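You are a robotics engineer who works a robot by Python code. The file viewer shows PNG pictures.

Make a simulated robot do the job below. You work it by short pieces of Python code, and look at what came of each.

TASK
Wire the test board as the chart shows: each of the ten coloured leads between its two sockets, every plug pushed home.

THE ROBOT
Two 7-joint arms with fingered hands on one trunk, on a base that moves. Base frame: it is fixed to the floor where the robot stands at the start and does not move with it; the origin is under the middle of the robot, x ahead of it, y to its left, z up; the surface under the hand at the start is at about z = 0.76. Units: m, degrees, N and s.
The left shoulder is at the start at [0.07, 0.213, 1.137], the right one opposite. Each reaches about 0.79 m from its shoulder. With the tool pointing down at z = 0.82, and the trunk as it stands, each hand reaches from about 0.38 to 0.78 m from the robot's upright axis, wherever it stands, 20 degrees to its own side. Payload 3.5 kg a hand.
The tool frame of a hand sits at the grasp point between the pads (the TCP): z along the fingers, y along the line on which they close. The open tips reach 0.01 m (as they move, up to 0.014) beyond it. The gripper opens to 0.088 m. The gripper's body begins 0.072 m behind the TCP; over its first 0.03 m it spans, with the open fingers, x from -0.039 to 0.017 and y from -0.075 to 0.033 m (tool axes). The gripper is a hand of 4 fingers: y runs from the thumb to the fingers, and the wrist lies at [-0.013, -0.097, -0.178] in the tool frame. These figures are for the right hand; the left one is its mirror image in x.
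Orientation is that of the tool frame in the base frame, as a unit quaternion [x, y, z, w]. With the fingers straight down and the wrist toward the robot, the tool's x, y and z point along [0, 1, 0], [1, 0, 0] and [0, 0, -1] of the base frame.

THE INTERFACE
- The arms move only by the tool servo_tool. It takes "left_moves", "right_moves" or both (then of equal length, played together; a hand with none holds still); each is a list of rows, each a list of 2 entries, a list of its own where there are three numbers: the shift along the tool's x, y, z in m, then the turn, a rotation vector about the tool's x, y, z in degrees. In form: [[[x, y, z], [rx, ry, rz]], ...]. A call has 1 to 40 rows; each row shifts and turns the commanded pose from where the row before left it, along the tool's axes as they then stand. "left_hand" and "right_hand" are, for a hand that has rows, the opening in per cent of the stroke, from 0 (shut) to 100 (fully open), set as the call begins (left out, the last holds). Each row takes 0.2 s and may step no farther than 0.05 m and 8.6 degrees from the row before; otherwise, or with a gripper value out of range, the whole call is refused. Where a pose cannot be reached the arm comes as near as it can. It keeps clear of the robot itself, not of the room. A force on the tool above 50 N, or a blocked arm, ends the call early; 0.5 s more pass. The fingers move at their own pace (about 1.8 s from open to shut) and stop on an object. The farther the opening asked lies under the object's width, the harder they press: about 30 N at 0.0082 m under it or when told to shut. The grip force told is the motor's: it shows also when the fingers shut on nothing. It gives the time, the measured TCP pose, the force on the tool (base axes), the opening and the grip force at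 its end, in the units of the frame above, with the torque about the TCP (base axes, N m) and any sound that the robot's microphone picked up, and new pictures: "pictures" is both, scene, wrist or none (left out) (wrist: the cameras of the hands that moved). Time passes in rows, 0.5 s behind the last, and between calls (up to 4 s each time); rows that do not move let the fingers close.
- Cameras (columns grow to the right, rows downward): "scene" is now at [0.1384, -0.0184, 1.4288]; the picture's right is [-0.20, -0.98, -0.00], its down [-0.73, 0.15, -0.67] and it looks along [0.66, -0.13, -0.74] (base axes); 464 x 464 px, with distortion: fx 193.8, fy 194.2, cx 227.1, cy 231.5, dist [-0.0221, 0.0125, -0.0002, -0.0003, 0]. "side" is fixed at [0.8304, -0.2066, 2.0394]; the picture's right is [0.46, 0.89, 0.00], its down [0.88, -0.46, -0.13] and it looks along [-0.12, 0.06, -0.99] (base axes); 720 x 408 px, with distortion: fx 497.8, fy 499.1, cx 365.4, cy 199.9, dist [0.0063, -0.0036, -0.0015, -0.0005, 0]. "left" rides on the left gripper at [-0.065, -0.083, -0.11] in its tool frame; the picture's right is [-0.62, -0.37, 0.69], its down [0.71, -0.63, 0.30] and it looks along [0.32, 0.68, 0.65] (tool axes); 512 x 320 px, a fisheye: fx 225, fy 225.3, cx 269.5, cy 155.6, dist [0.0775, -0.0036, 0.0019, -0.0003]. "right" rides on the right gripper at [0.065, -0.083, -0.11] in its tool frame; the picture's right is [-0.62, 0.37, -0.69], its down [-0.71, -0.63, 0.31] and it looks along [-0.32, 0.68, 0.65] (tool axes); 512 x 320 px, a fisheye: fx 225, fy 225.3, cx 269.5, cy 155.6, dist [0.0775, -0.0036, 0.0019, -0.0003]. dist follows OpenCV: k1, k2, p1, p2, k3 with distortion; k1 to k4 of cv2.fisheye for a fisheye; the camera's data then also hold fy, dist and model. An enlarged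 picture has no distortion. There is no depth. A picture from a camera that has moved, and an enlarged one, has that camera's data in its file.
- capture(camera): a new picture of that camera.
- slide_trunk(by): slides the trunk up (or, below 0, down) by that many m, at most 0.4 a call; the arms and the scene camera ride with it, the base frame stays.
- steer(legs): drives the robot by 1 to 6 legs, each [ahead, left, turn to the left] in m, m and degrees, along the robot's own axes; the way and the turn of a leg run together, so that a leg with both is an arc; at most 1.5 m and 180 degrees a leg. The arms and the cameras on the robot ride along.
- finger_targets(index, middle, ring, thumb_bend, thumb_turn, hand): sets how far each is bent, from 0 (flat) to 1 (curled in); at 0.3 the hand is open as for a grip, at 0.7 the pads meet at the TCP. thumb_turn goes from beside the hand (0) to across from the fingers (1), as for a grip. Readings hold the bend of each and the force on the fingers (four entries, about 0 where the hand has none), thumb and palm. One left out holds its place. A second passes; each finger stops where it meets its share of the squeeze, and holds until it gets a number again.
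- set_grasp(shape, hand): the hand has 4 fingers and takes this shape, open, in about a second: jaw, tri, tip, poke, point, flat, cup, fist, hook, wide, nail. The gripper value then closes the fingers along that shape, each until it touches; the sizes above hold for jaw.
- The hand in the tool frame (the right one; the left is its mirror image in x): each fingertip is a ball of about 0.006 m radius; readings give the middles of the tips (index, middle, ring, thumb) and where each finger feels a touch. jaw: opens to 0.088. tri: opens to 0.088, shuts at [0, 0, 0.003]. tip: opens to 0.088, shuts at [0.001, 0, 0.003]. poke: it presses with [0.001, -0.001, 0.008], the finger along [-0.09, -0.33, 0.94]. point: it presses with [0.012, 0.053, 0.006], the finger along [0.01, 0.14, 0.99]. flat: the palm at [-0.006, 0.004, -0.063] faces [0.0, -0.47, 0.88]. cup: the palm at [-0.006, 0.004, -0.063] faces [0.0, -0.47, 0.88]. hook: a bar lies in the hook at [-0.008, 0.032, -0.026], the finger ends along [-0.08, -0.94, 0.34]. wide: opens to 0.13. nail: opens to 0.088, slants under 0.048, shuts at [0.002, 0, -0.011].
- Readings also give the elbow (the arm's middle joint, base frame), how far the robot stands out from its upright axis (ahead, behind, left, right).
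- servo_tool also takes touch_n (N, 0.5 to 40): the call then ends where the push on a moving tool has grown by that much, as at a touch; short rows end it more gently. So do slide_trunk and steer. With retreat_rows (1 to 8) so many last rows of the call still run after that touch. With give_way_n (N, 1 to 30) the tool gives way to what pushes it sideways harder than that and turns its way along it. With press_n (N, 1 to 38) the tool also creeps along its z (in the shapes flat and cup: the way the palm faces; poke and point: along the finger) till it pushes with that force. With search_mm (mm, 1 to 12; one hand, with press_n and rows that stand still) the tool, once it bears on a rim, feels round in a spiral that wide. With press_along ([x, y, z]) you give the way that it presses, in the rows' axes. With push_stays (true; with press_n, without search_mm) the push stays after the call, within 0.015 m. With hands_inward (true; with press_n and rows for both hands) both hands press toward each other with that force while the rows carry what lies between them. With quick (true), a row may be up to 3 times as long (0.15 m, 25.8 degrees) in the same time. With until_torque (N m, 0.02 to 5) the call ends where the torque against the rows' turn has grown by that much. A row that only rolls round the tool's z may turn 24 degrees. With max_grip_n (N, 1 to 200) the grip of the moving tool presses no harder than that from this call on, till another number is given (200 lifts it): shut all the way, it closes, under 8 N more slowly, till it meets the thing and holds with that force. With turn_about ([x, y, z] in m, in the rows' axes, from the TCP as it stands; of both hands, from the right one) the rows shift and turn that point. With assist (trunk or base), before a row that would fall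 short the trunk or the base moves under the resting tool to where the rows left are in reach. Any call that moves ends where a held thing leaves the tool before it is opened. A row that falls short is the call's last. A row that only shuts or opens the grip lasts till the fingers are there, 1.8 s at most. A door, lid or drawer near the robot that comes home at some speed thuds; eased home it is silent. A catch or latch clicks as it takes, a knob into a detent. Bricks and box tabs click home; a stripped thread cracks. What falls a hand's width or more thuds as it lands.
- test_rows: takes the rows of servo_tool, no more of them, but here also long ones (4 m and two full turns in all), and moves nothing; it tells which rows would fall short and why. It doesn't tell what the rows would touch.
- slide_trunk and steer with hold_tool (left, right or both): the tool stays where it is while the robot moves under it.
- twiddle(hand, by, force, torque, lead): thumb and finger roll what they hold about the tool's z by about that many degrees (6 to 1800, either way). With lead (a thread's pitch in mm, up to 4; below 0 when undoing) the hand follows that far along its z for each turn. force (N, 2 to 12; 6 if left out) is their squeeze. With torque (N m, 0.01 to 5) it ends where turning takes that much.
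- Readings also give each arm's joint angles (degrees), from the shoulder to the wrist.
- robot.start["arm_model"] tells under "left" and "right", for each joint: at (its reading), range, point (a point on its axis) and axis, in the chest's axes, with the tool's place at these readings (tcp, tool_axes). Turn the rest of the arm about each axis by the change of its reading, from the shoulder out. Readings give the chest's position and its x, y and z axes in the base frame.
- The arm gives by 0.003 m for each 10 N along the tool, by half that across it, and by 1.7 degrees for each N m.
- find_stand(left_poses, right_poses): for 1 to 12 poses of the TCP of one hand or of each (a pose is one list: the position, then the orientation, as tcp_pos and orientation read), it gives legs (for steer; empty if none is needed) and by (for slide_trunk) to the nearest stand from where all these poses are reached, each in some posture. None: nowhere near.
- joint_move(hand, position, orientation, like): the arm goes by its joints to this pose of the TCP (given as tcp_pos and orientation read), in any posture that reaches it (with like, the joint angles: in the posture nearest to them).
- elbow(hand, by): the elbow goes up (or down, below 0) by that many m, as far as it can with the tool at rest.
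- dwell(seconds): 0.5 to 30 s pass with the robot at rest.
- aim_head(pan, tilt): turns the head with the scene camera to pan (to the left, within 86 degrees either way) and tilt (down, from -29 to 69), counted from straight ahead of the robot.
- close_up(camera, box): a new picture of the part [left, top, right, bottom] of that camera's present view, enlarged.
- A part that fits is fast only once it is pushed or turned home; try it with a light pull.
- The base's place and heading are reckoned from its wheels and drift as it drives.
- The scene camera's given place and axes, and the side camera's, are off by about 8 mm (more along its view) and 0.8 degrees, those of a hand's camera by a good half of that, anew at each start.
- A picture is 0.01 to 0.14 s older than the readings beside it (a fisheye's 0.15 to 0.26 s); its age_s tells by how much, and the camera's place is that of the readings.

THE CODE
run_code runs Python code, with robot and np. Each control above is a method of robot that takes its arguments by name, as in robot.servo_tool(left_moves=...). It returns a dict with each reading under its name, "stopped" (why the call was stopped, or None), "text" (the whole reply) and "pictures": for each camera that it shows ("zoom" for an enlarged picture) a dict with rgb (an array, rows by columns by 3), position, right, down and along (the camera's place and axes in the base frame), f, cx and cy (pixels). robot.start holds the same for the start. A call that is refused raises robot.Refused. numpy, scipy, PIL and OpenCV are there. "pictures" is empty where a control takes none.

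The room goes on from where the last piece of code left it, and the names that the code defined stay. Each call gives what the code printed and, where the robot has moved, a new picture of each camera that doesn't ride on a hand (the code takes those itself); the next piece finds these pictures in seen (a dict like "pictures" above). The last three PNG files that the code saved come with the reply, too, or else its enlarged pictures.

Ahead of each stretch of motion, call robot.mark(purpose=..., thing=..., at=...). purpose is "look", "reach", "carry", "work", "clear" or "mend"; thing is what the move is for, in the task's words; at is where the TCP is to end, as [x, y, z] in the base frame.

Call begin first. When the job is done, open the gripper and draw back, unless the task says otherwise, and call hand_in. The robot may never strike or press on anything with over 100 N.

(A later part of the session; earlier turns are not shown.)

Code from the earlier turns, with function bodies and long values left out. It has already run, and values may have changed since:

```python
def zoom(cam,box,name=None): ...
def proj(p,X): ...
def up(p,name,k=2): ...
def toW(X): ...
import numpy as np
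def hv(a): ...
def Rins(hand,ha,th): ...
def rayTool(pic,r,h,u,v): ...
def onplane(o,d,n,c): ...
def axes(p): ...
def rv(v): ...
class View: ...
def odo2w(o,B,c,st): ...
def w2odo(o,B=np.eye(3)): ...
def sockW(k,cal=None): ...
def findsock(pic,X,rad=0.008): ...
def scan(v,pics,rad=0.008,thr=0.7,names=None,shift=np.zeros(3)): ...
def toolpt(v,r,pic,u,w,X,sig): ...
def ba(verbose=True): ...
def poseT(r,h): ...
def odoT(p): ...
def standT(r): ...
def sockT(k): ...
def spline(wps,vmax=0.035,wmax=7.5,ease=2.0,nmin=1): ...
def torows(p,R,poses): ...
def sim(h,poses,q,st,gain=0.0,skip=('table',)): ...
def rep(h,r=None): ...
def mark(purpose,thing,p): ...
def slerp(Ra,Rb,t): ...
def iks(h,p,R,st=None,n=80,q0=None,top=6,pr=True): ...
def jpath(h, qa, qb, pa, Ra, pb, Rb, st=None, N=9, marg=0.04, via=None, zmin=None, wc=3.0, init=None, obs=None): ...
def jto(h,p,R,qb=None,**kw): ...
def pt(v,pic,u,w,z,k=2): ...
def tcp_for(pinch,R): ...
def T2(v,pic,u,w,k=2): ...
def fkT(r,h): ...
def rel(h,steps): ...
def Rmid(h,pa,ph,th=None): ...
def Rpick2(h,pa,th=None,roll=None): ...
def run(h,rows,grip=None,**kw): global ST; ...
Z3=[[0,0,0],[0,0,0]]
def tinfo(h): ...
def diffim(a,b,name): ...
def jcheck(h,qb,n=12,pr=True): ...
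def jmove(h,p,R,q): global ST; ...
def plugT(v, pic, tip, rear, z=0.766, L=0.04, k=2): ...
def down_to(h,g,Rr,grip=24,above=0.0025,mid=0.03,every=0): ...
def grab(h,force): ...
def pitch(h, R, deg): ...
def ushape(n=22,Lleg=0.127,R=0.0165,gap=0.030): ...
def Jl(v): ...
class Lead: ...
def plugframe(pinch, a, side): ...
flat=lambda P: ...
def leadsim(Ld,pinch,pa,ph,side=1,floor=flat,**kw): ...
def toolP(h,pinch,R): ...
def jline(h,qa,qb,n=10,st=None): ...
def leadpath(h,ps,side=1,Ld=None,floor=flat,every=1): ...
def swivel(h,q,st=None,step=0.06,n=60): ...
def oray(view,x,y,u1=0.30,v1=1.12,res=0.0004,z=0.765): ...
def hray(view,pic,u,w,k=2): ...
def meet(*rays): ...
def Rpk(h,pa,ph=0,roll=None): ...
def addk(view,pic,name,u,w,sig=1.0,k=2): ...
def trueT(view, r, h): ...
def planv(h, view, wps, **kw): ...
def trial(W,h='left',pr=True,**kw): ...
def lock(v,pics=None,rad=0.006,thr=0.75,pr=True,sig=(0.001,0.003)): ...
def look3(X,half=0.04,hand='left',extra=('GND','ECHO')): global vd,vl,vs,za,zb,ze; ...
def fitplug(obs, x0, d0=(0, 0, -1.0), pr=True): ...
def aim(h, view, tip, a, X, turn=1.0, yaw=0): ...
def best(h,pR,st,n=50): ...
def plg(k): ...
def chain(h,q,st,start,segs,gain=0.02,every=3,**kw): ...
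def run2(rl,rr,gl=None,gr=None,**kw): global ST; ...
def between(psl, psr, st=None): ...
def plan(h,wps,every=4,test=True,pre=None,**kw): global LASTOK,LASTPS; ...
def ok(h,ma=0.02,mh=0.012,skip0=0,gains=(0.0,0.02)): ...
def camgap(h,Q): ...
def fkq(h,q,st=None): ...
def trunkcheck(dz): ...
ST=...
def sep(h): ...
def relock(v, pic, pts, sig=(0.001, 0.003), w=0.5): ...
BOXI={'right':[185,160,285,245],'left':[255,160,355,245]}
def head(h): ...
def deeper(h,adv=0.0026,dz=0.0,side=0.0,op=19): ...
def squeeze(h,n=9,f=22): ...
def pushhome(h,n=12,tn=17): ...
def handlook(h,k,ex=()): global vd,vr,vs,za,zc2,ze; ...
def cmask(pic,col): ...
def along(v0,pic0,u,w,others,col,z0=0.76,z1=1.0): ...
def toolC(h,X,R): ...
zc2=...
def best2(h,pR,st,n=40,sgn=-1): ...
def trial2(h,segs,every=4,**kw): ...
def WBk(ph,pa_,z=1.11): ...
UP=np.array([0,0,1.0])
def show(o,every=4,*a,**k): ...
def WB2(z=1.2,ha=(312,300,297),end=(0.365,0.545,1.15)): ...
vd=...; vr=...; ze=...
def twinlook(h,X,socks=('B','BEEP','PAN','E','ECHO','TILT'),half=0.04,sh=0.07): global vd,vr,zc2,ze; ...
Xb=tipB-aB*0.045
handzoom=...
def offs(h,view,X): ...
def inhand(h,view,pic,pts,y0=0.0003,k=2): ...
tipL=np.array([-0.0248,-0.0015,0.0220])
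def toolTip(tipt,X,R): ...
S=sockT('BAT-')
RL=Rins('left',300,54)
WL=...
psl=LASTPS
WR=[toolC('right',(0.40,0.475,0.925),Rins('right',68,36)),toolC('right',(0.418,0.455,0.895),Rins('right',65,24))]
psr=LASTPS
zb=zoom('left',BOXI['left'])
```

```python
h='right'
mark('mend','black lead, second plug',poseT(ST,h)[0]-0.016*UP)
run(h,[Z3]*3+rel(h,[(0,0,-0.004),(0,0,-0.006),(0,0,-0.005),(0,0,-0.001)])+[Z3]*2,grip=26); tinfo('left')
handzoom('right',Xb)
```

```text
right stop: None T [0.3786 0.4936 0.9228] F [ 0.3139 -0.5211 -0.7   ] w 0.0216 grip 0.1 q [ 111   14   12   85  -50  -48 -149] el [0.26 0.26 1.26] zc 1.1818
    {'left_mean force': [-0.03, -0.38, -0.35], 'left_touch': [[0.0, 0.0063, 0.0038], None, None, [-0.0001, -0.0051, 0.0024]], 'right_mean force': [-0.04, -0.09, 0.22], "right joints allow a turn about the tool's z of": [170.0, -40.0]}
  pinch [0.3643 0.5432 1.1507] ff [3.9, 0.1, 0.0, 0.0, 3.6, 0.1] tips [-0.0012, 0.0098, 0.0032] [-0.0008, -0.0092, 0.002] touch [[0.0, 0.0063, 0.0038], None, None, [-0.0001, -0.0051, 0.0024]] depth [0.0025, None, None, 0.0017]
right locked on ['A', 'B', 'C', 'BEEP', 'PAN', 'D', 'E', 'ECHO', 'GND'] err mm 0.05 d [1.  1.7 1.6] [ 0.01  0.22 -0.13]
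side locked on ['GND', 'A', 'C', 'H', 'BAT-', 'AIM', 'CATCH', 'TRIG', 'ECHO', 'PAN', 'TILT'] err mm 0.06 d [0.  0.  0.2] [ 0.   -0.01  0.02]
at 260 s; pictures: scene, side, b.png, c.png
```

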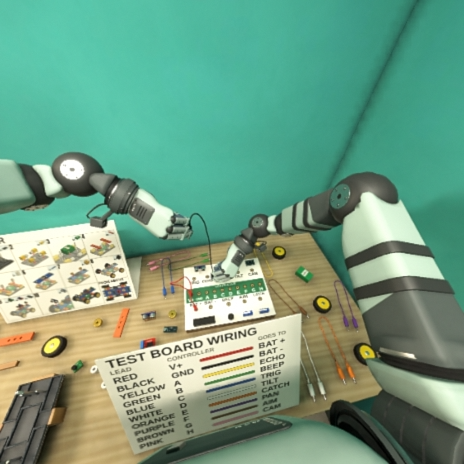

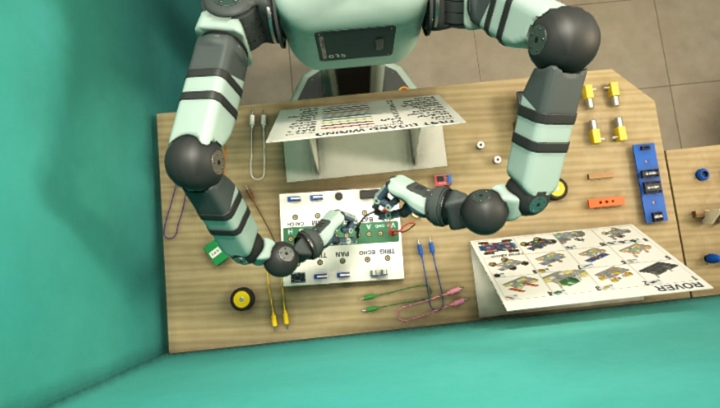

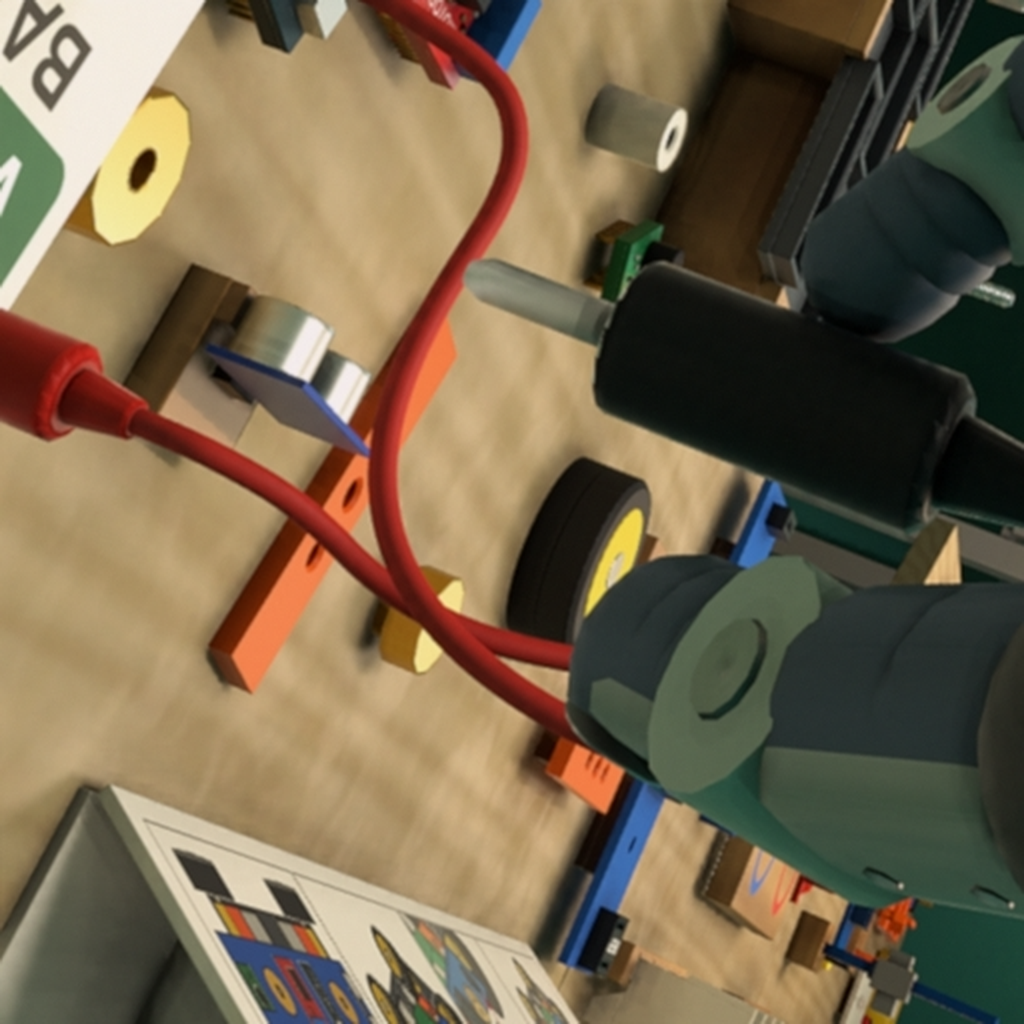

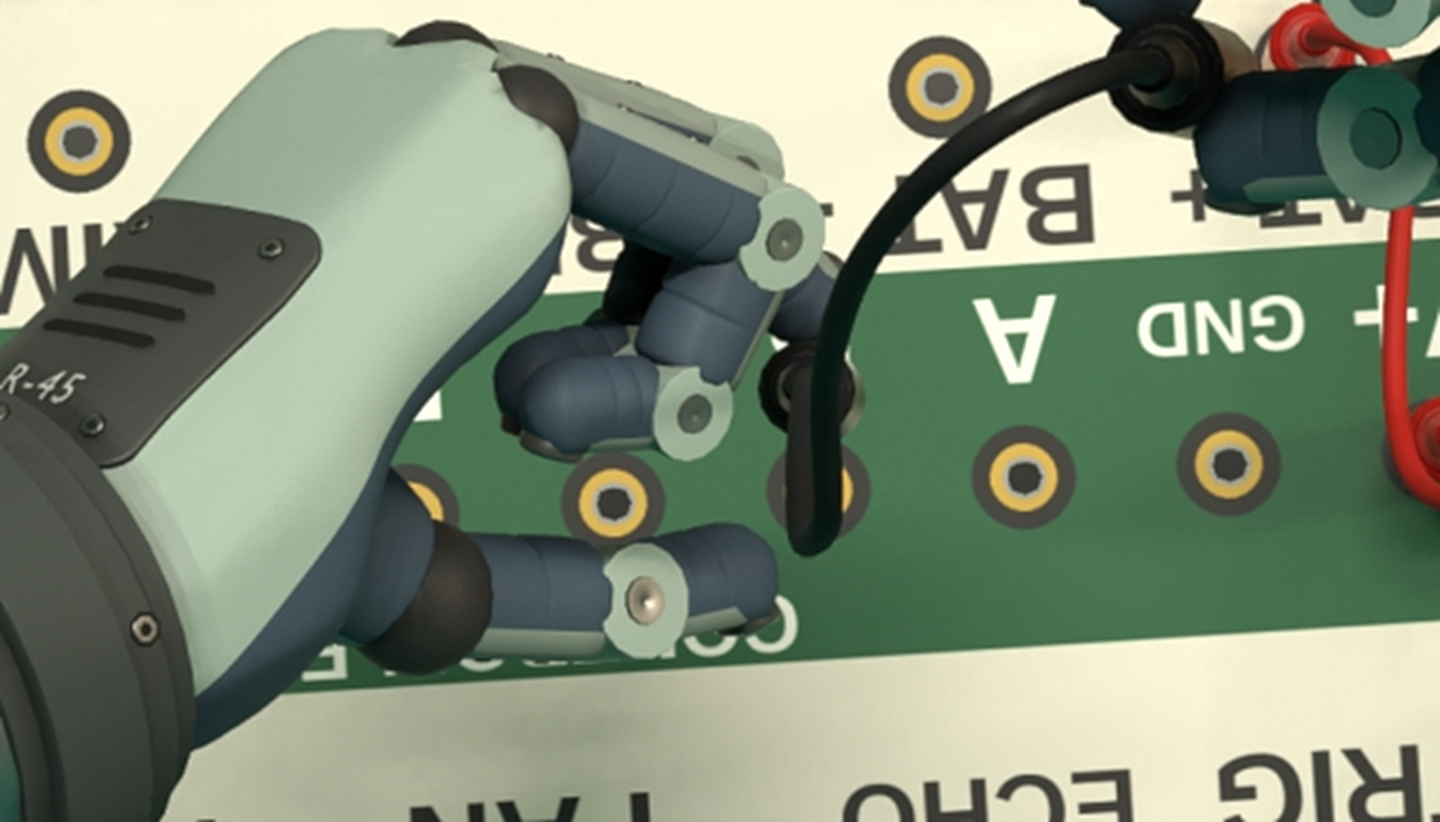

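```python
handzoom('right',Xb)
```

```text
right locked on ['A', 'B', 'C', 'BEEP', 'PAN', 'D', 'E', 'ECHO', 'GND'] err mm 0.05 d [1.  1.7 1.6] [ 0.01  0.22 -0.13]
side locked on ['GND', 'A', 'C', 'H', 'BAT-', 'AIM', 'CATCH', 'TRIG', 'ECHO', 'PAN', 'TILT'] err mm 0.06 d [0.  0.  0.2] [ 0.   -0.01  0.02]
at 260 s; pictures: b.png, c.png
```

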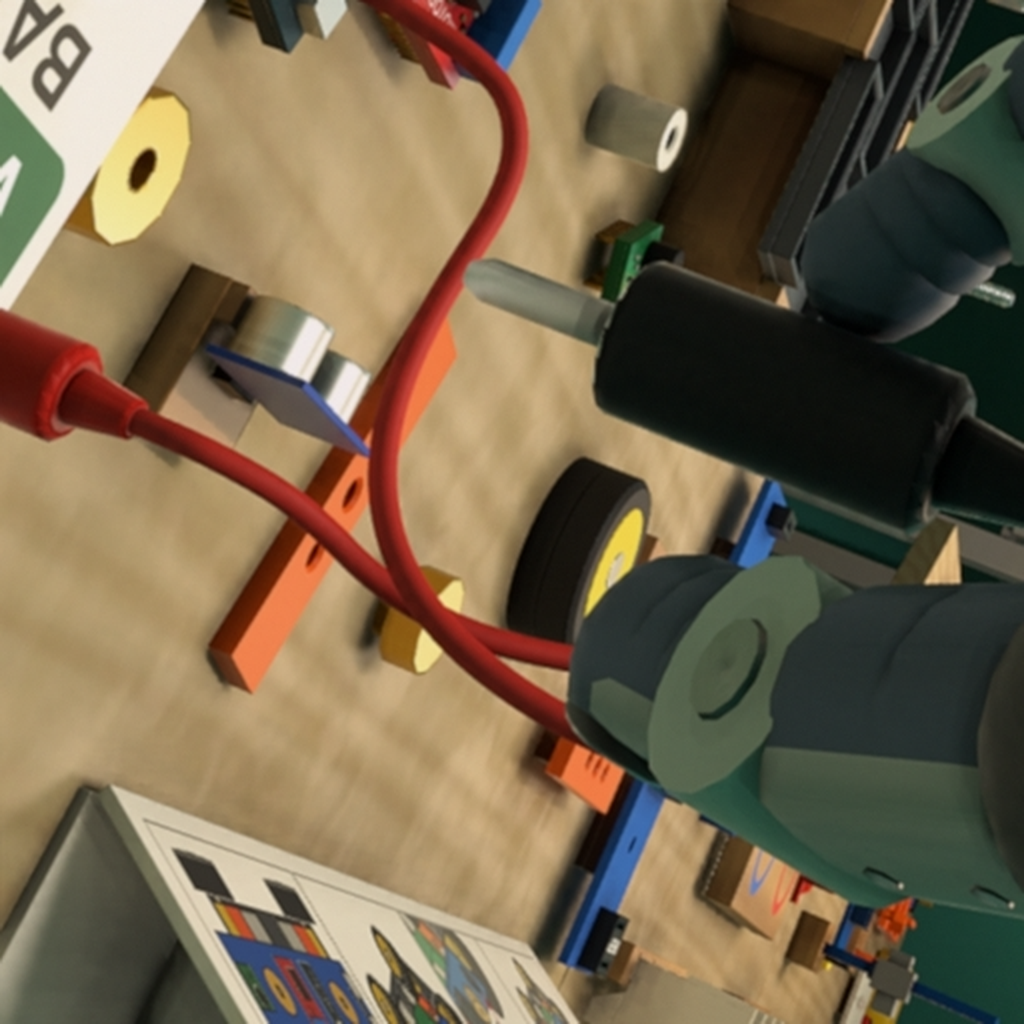

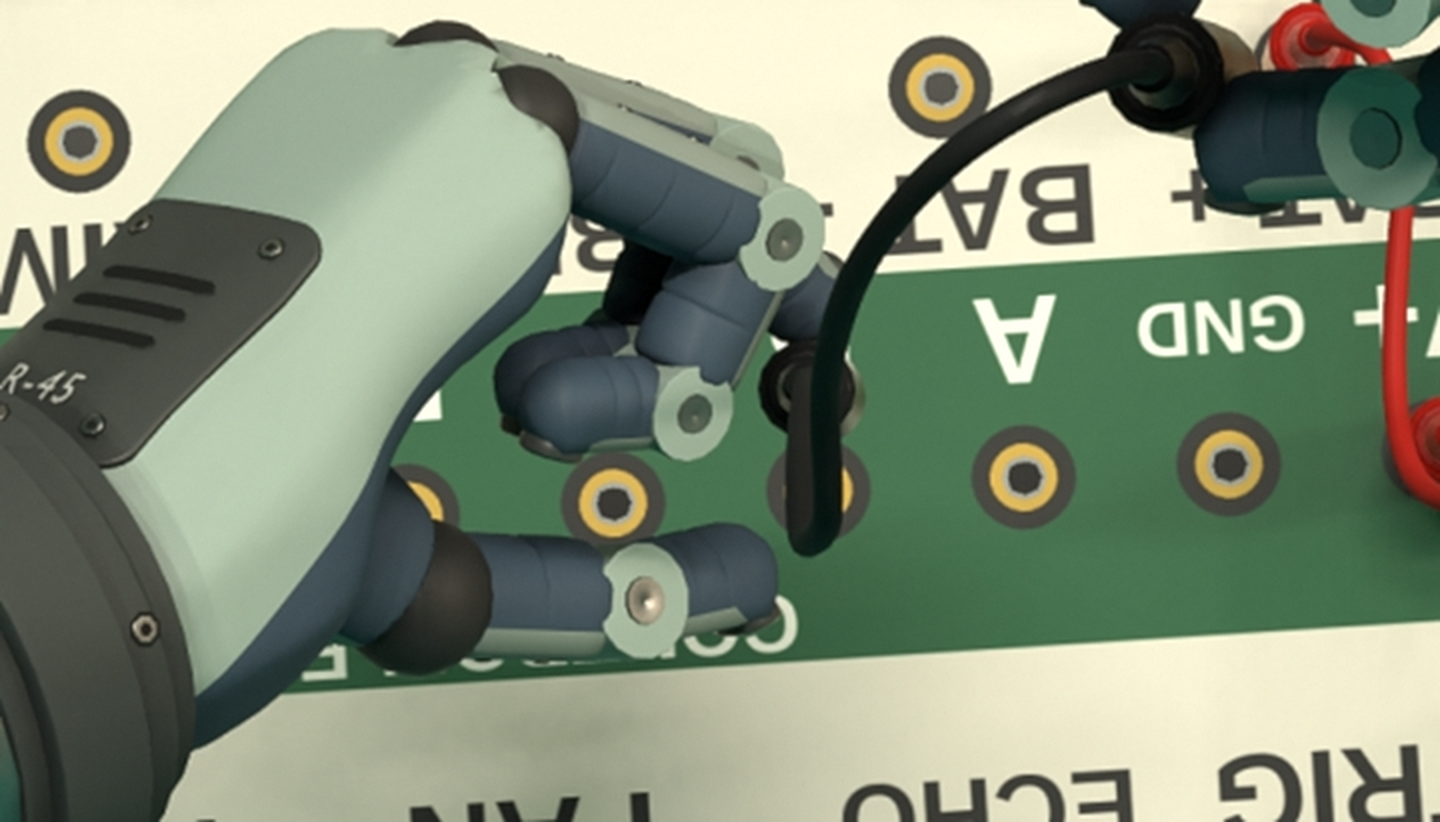

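```python
tipB,aB=fitplug([(vr,zc2,'tip',465,275),(vr,zc2,'face',628,332),(vr,zc2,'rear',940,462),(vd,ze,'rear',808,388)],(0.38,0.49,0.90))
d=offs('right',vr,tipB-aB*0.029)
print((pt(vd,ze,812,297,0.922)+pt(vd,ze,728,570,0.922))/2)
run(h,rel(h,[tuple(d*0.5+hv(70)*0.0002),tuple(d*0.5+hv(70)*0.0002)])+[Z3]*2)
handzoom('right',Xb)
```

```text
plug tip [0.3765 0.5016 0.8912] dir [-0.008 -0.009 -1.   ] tilt 0.7 heading -132 max res mm 0.28
tipcentre [0.3799 0.4968 0.9223] off fwd 3.6 left 4.8 up -2.1
[0.3812 0.4967 0.922 ]
right stop: None T [0.3747 0.4986 0.9196] F [0.2072 0.8349 0.7   ] w 0.0216 grip 0.0 q [ 111   13   11   86  -50  -47 -149] el [0.26 0.26 1.26] zc 1.1818
    {'left_mean force': [0.33, 0.2, -0.04], 'left_touch': [[0.0001, 0.0063, 0.0038], None, None, [0.0008, -0.0053, 0.0029]], 'right_mean force': [-0.13, 0.36, 0.13], "right joints allow a turn about the tool's z of": [170.0, -40.0]}
right locked on ['A', 'B', 'BEEP', 'PAN', 'D', 'E', 'ECHO', 'GND'] err mm 0.06 d [2.5 2.4 1.2] [ 0.04  0.11 -0.06]
side locked on ['GND', 'A', 'H', 'BAT-', 'AIM', 'CATCH', 'TRIG', 'ECHO', 'PAN', 'TILT'] err mm 0.09 d [0.  0.  0.3] [ 0.   -0.01  0.04]
at 261 s; pictures: scene, side, b.png, c.png
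```

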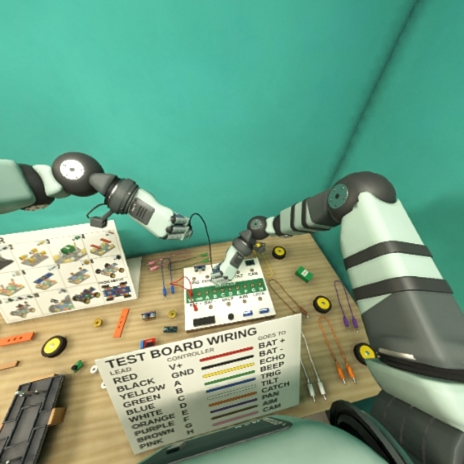

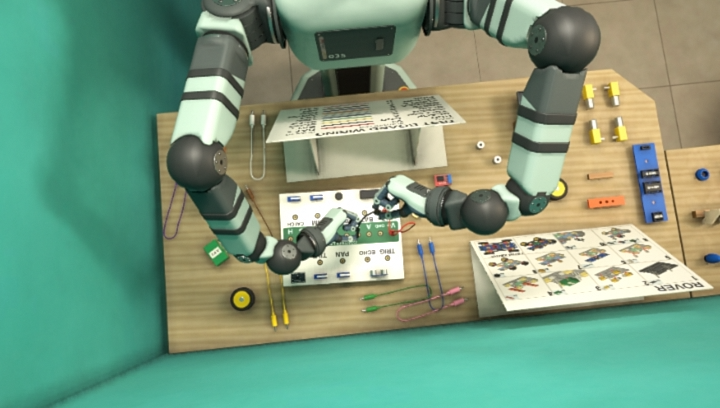

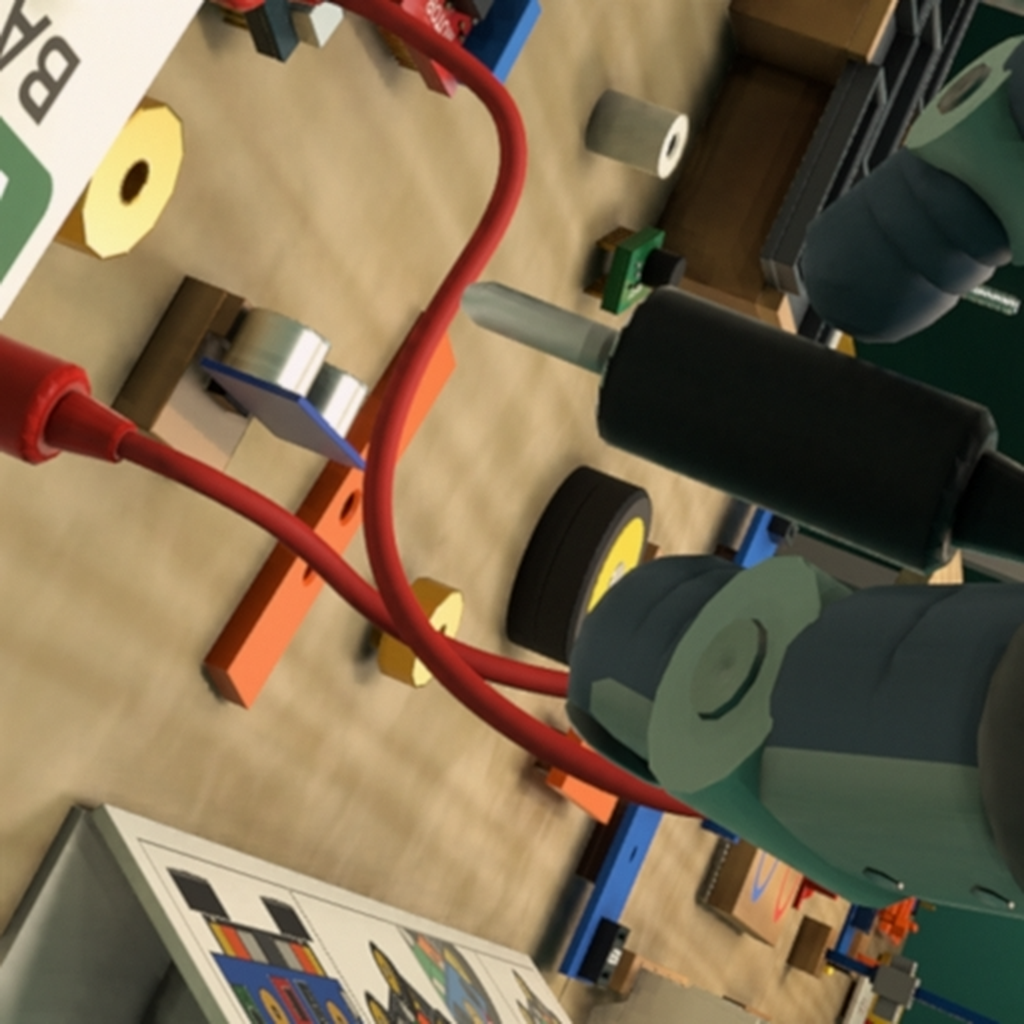

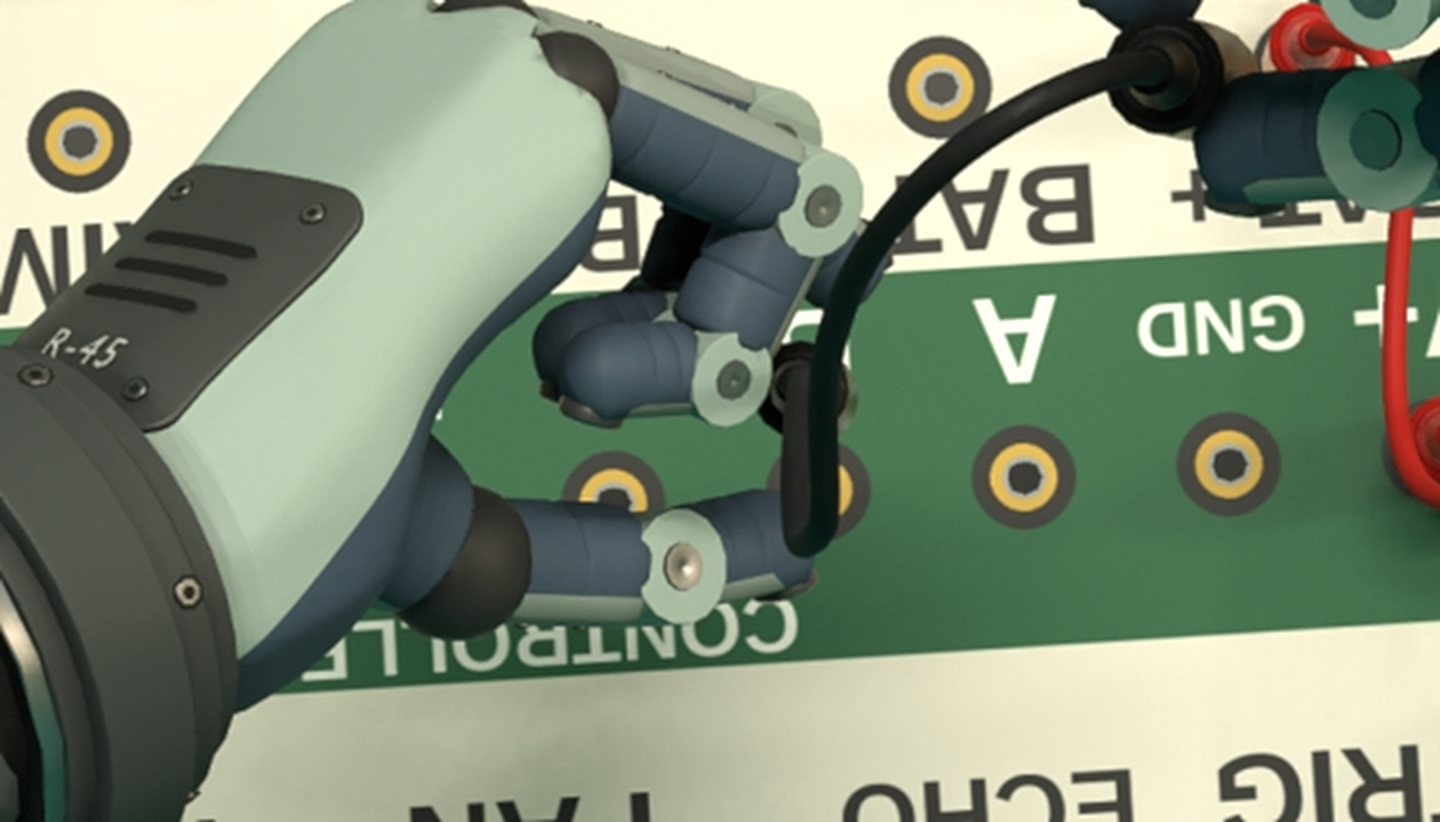

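```python
mark('reach','black lead, second plug',poseT(ST,'right')[0])
run('right',[Z3]*4,grip=11,max_grip_n=5); tinfo('right')
zc2=zoom('right',BOXI['right']); up(zc2,'b.png',2)
```

```text
right stop: None T [0.3748 0.4986 0.9196] F [-0.8911  0.0774  0.2   ] w 0.0081 grip 2.3 q [ 111   13   11   86  -50  -47 -149] el [0.26 0.26 1.26] zc 1.1818
    {'left_mean force': [0.11, 0.16, -0.18], 'left_touch': [[-0.0011, 0.0066, 0.0037], None, None, [-0.0012, -0.0057, 0.0041]], 'right_mean force': [-0.04, 0.08, 0.07], 'right_touch': [[0.0015, 0.0056, 0.0035], None, None, [0.0, -0.0054, 0.0028]], "right joints allow a turn about the tool's z of": [170.0, -40.0]}
  pinch [0.3761 0.5012 0.9169] ff [3.5, 0.1, 0.0, 0.1, 3.5, 0.1] tips [0.0009, 0.0101, 0.0042] [0.0002, -0.0099, 0.0021] touch [[0.0015, 0.0056, 0.0035], None, None, [0.0, -0.0054, 0.0028]] depth [0.0035, None, None, 0.0019]
at 263 s; pictures: scene, side, b.png
```

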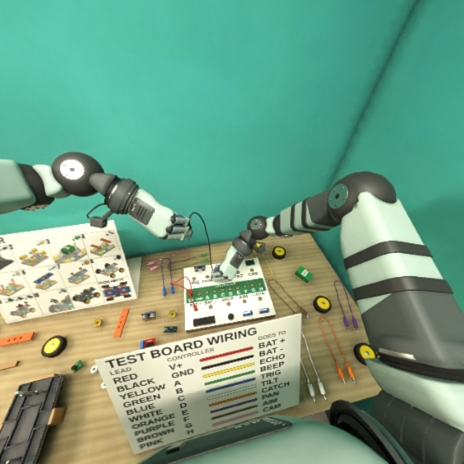

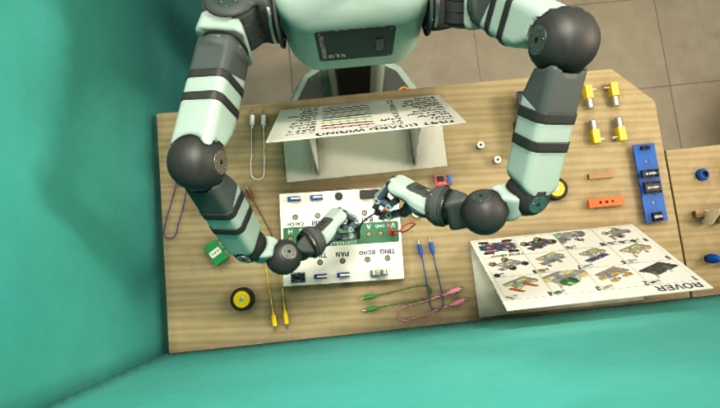

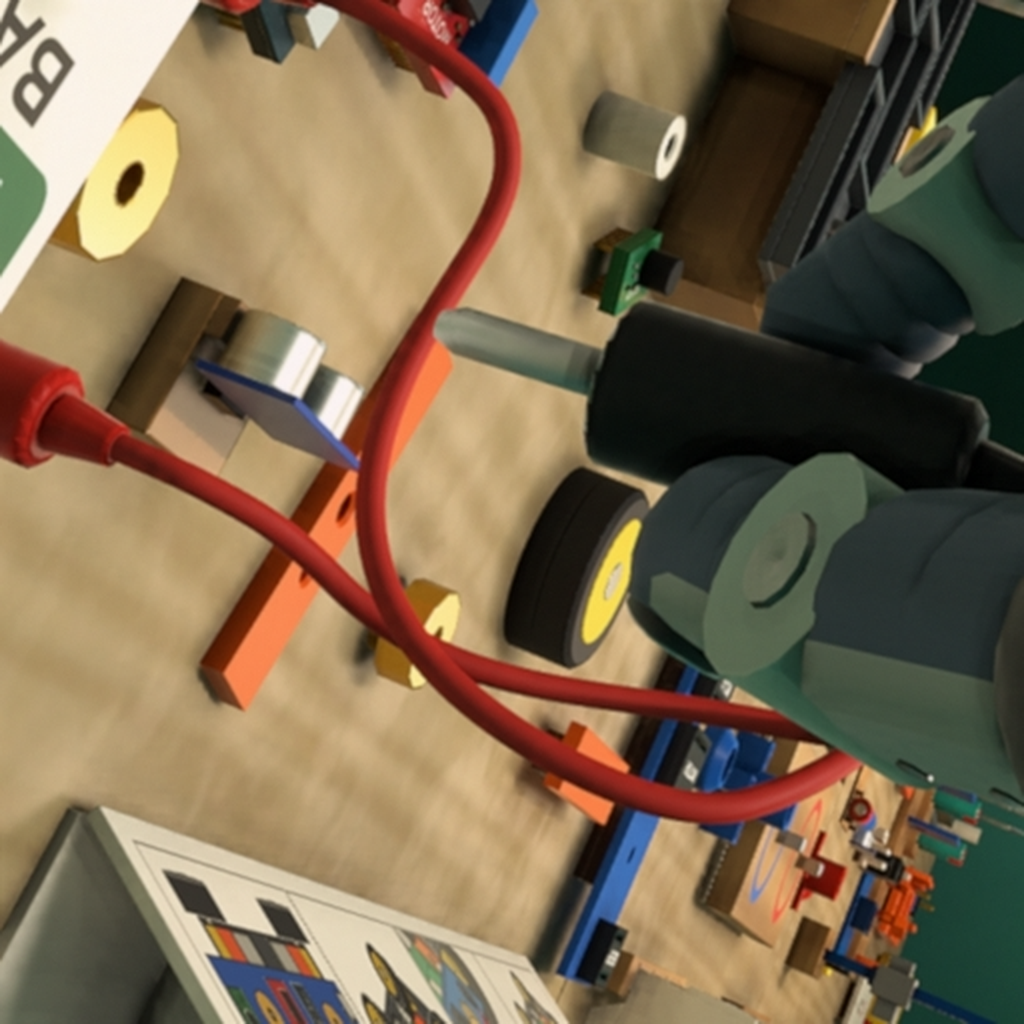

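```python
WR=[toolC('right',(0.40,0.478,0.912),Rins('right',68,36)),toolC('right',(0.418,0.455,0.885),Rins('right',65,24))]
rowsL=plan('left',WL,vmax=0.026,every=0); psl=LASTPS; o1=ok('left',0.02,0.008)
rowsR=plan('right',WR,vmax=0.008,every=0); psr=LASTPS; o2=ok('right'); between(psl,psr)
if o1 and o2:
    mark('carry','black lead to BAT-',WL[-1][0])
    run2(rowsL+[Z3]*2,rowsR); tinfo('left'); tinfo('right')
    handzoom('left',S+0.03*UP,sh=0.09,socks=('BAT-','BEEP','AIM','B','D','CATCH','F'))
    vs=View('scene'); za=vs.zoomat(toW(np.array([0.38,0.52,0.86])),0.16); up(za,'a.png',2)
```

```text
gain 0.0 arm 0.085 plugs @14 hand 0.011 plugs @14 maxerr 0.000 end q [ 100    4    2   94  -60  -17 -159]
gain 0.02 arm 0.085 plugs @14 hand 0.011 plugs @14 maxerr 0.000 end q [ 100    5    3   94  -58  -18 -160]
15 rows: every row is in reach
gain 0.0 arm 0.121 chart @11 hand 0.072 partsF @11 maxerr 0.000 end q [ 105    9   14   67  -39  -62 -133]
gain 0.02 arm 0.122 chart @11 hand 0.072 partsF @11 maxerr 0.000 end q [ 105    9   15   67  -37  -62 -135]
12 rows: every row is in reach
arms apart 0.056 @8
left stop: None T [0.3293 0.5252 0.8374] F [ 0.3526 -0.0755 -0.3   ] w 0.0102 grip 5.2 q [ 100    3    2   94  -60  -16 -159] el [0.28 0.76 1.21] zc 1.1818
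    {'left_mean force': [0.3, 0.46, -0.43], 'left_touch': [[0.0002, 0.0063, 0.0045], None, None, [-0.0003, -0.0046, 0.0037]], 'right_mean force': [0.05, -0.38, -0.29], 'right_touch': [[-0.0002, 0.0058, 0.005], None, None, [0.0006, -0.0052, 0.0031]], "left joints allow a turn about the tool's z of": [30.0, -200.0], "right joints allow a turn about the tool's z of": [360.0, -60.0]}
right stop: None T [0.4181 0.4551 0.8886] F [-0.4842 -0.4068 -0.1   ] w 0.0073 grip 0.7 q [ 106    9   13   68  -40  -61 -133] el [0.27 0.28 1.24] zc 1.1818
    {'left_mean force': [0.3, 0.46, -0.43], 'left_touch': [[0.0002, 0.0063, 0.0045], None, None, [-0.0003, -0.0046, 0.0037]], 'right_mean force': [0.05, -0.38, -0.29], 'right_touch': [[-0.0002, 0.0058, 0.005], None, None, [0.0006, -0.0052, 0.0031]], "left joints allow a turn about the tool's z of": [30.0, -200.0], "right joints allow a turn about the tool's z of": [360.0, -60.0]}
  pinch [0.3312 0.5226 0.835 ] ff [3.4, 0.1, 0.0, 0.1, 3.7, 0.1] tips [-0.0012, 0.0098, 0.0032] [-0.0008, -0.0089, 0.0023] touch [[0.0002, 0.0063, 0.0045], None, None, [-0.0003, -0.0046, 0.0037]] depth [0.0026, None, None, 0.0024]
  pinch [0.4191 0.4564 0.8849] ff [0.9, 0.0, 0.0, 0.0, 0.8, 0.0] tips [0.0001, 0.011, 0.0037] [-0.0005, -0.0108, 0.003] touch [[-0.0002, 0.0058, 0.005], None, None, [0.0006, -0.0052, 0.0031]] depth [0.0045, None, None, 0.0031]
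left locked on ['A', 'B', 'D', 'E', 'C'] err mm 0.02 d [-0.5  0.3  0.1] [-0.07  0.04 -0.08]
side locked on ['A', 'B', 'C', 'F', 'G', 'H', 'AIM', 'CATCH', 'TRIG', 'ECHO', 'PAN', 'BEEP'] err mm 0.05 d [0.  0.  0.2] [ 0.   -0.    0.02]
at 266 s; pictures: scene, side, b.png, c.png, a.png
```

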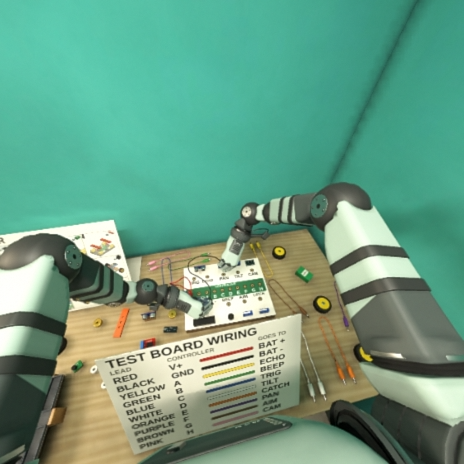

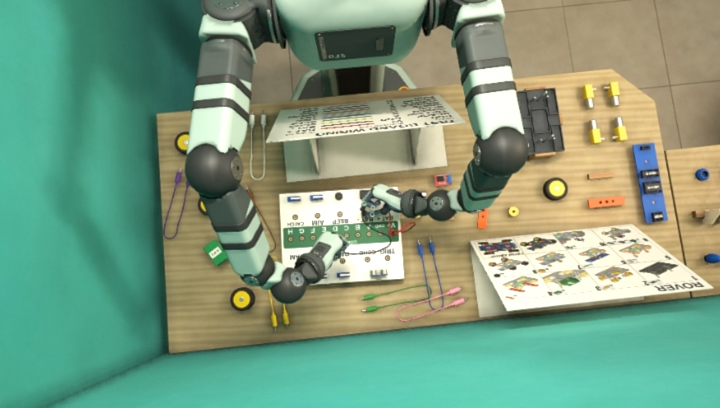

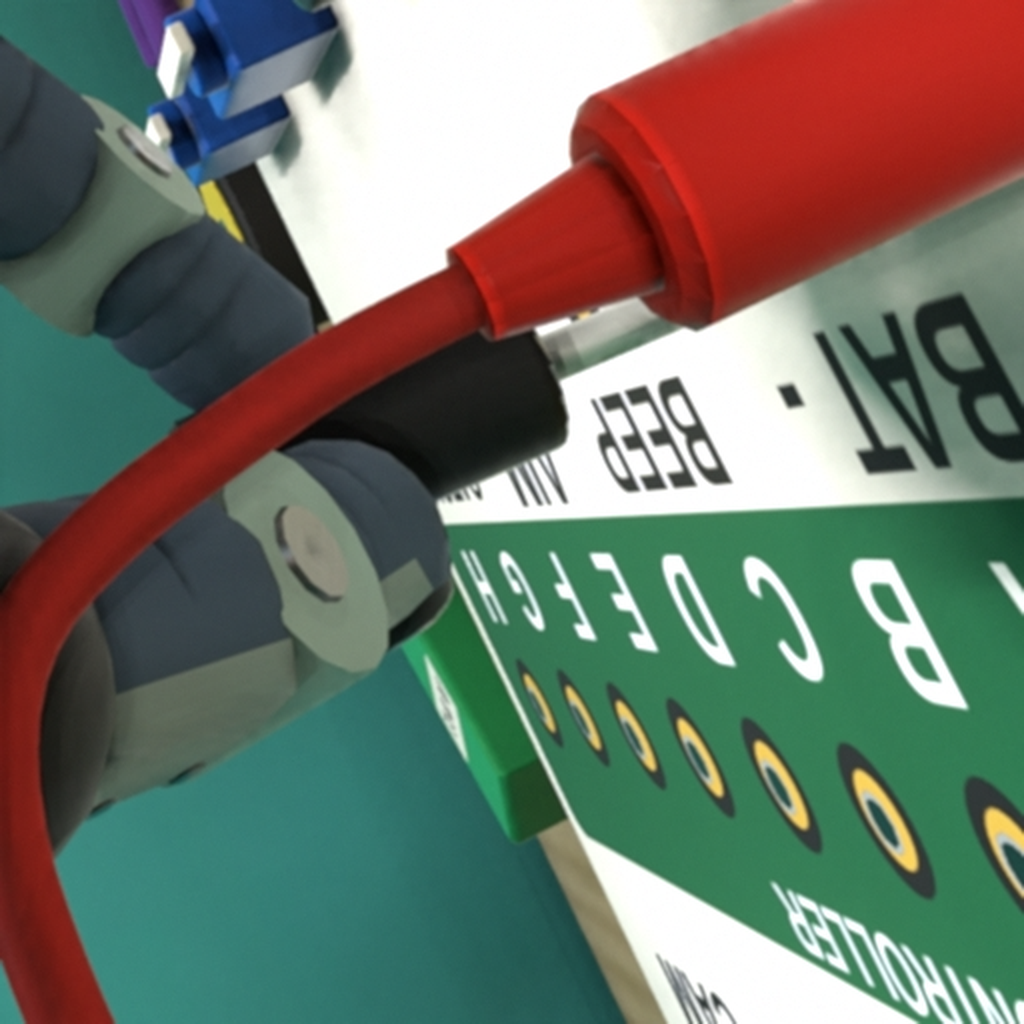

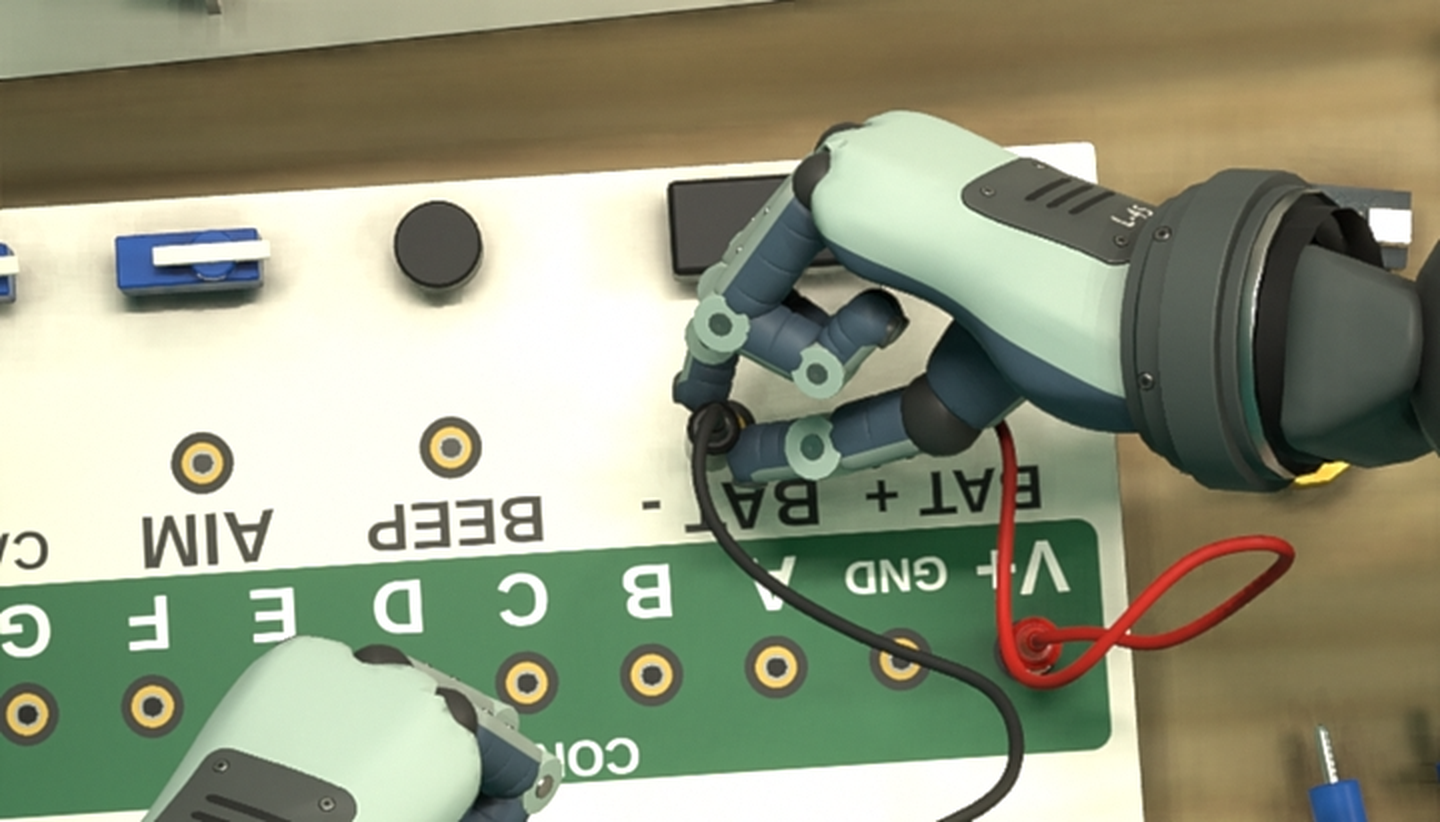

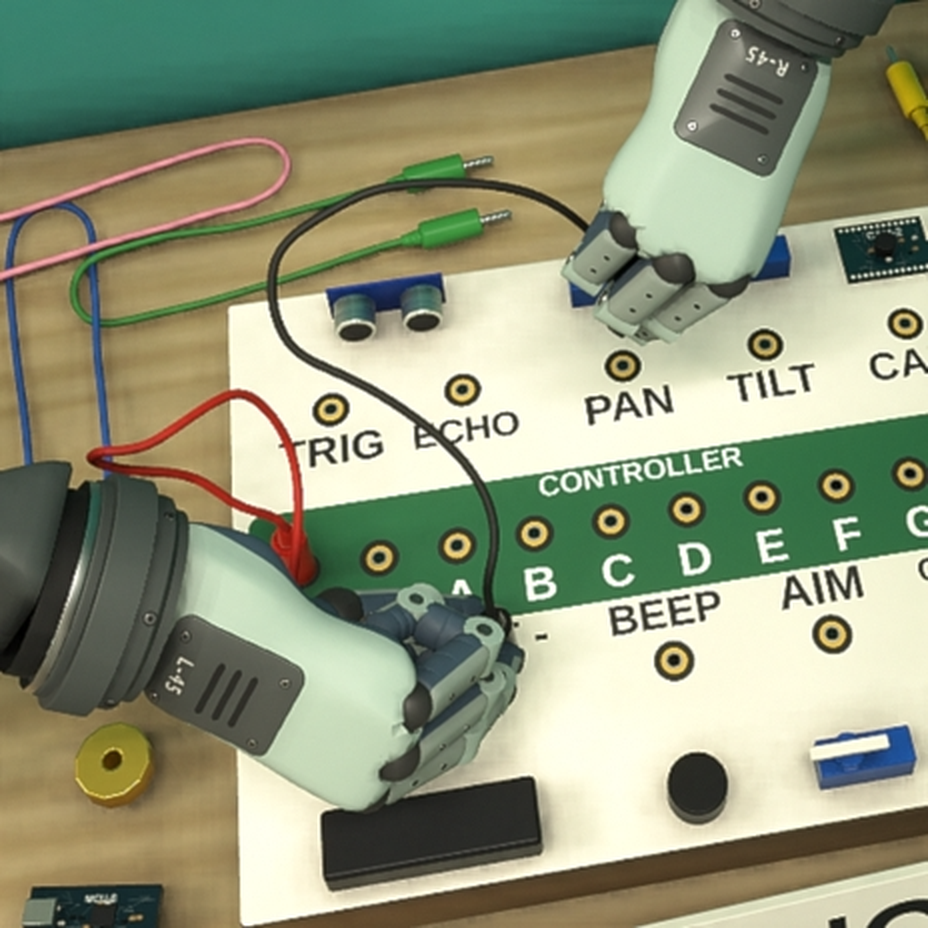

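```python
run('right',[Z3]*3,grip=0,max_grip_n=8); tinfo('right'); tinfo('left')
def crosslook(hc,X,half=0.03,socks=('B','BEEP','C','A','D','AIM','BAT-','GND','PAN','ECHO','E','F','G','TILT','CATCH')):
    global vx,zx
    vx=View(hc); f=vx.fix(vx.full); n=0
    for k in socks:
        px=np.ravel(proj(f,sockW(k)))
        if 15<px[0]<497 and 15<px[1]<305 and n<6: vx.zoomat(sockW(k),0.025); n+=1
    zx=vx.zoomat(toW(np.array(X)),half); lock(vx); up(zx,'a.png',2)
handzoom('left',S+0.03*UP,sh=0.03,socks=('BAT-','BEEP','AIM','B','D','CATCH','F'))
crosslook('right',S+0.022*UP)
```

```text
right stop: None T [0.4182 0.455  0.8885] F [-0.0175  0.3157 -0.9   ] w 0.0087 grip 8.2 q [ 106    9   13   68  -40  -61 -133] el [0.27 0.28 1.24] zc 1.1813
    {'left_mean force': [0.06, 0.0, -0.11], 'left_touch': [[-0.0006, 0.0065, 0.0039], None, None, [0.0004, -0.0044, 0.0025]], 'right_mean force': [-0.31, 0.14, -0.29], 'right_touch': [[0.0008, 0.0058, 0.003], None, None, [-0.0008, -0.0052, 0.0017]], "right joints allow a turn about the tool's z of": [360.0, -60.0]}
  pinch [0.4192 0.4564 0.8848] ff [6.7, 0.0, 0.0, 0.1, 6.8, 0.0] tips [0.0009, 0.0096, 0.0024] [0.0002, -0.01, 0.0018] touch [[0.0008, 0.0058, 0.003], None, None, [-0.0008, -0.0052, 0.0017]] depth [0.003, None, None, 0.0012]
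  pinch [0.3313 0.5226 0.8352] ff [3.2, 0.0, 0.1, 0.0, 3.6, 0.1] tips [-0.0012, 0.0098, 0.0032] [-0.0008, -0.0089, 0.0023] touch [[-0.0006, 0.0065, 0.0039], None, None, [0.0004, -0.0044, 0.0025]] depth [0.0029, None, None, 0.0011]
left locked on ['A', 'B', 'C', 'D', 'E'] err mm 0.02 d [-0.4  0.2  0. ] [-0.06  0.04 -0.09]
side locked on ['A', 'B', 'C', 'F', 'G', 'H', 'BEEP', 'AIM', 'CATCH', 'TRIG', 'ECHO', 'PAN'] err mm 0.05 d [0.  0.  0.2] [ 0.   -0.01  0.02]
right locked on ['B', 'BEEP', 'A', 'C', 'D', 'AIM', 'BAT-'] err mm 0.06 d [2.2 0.9 0.1] [ 0.07  0.03 -0.2 ]
at 268 s; pictures: scene, side, b.png, c.png, a.png
```

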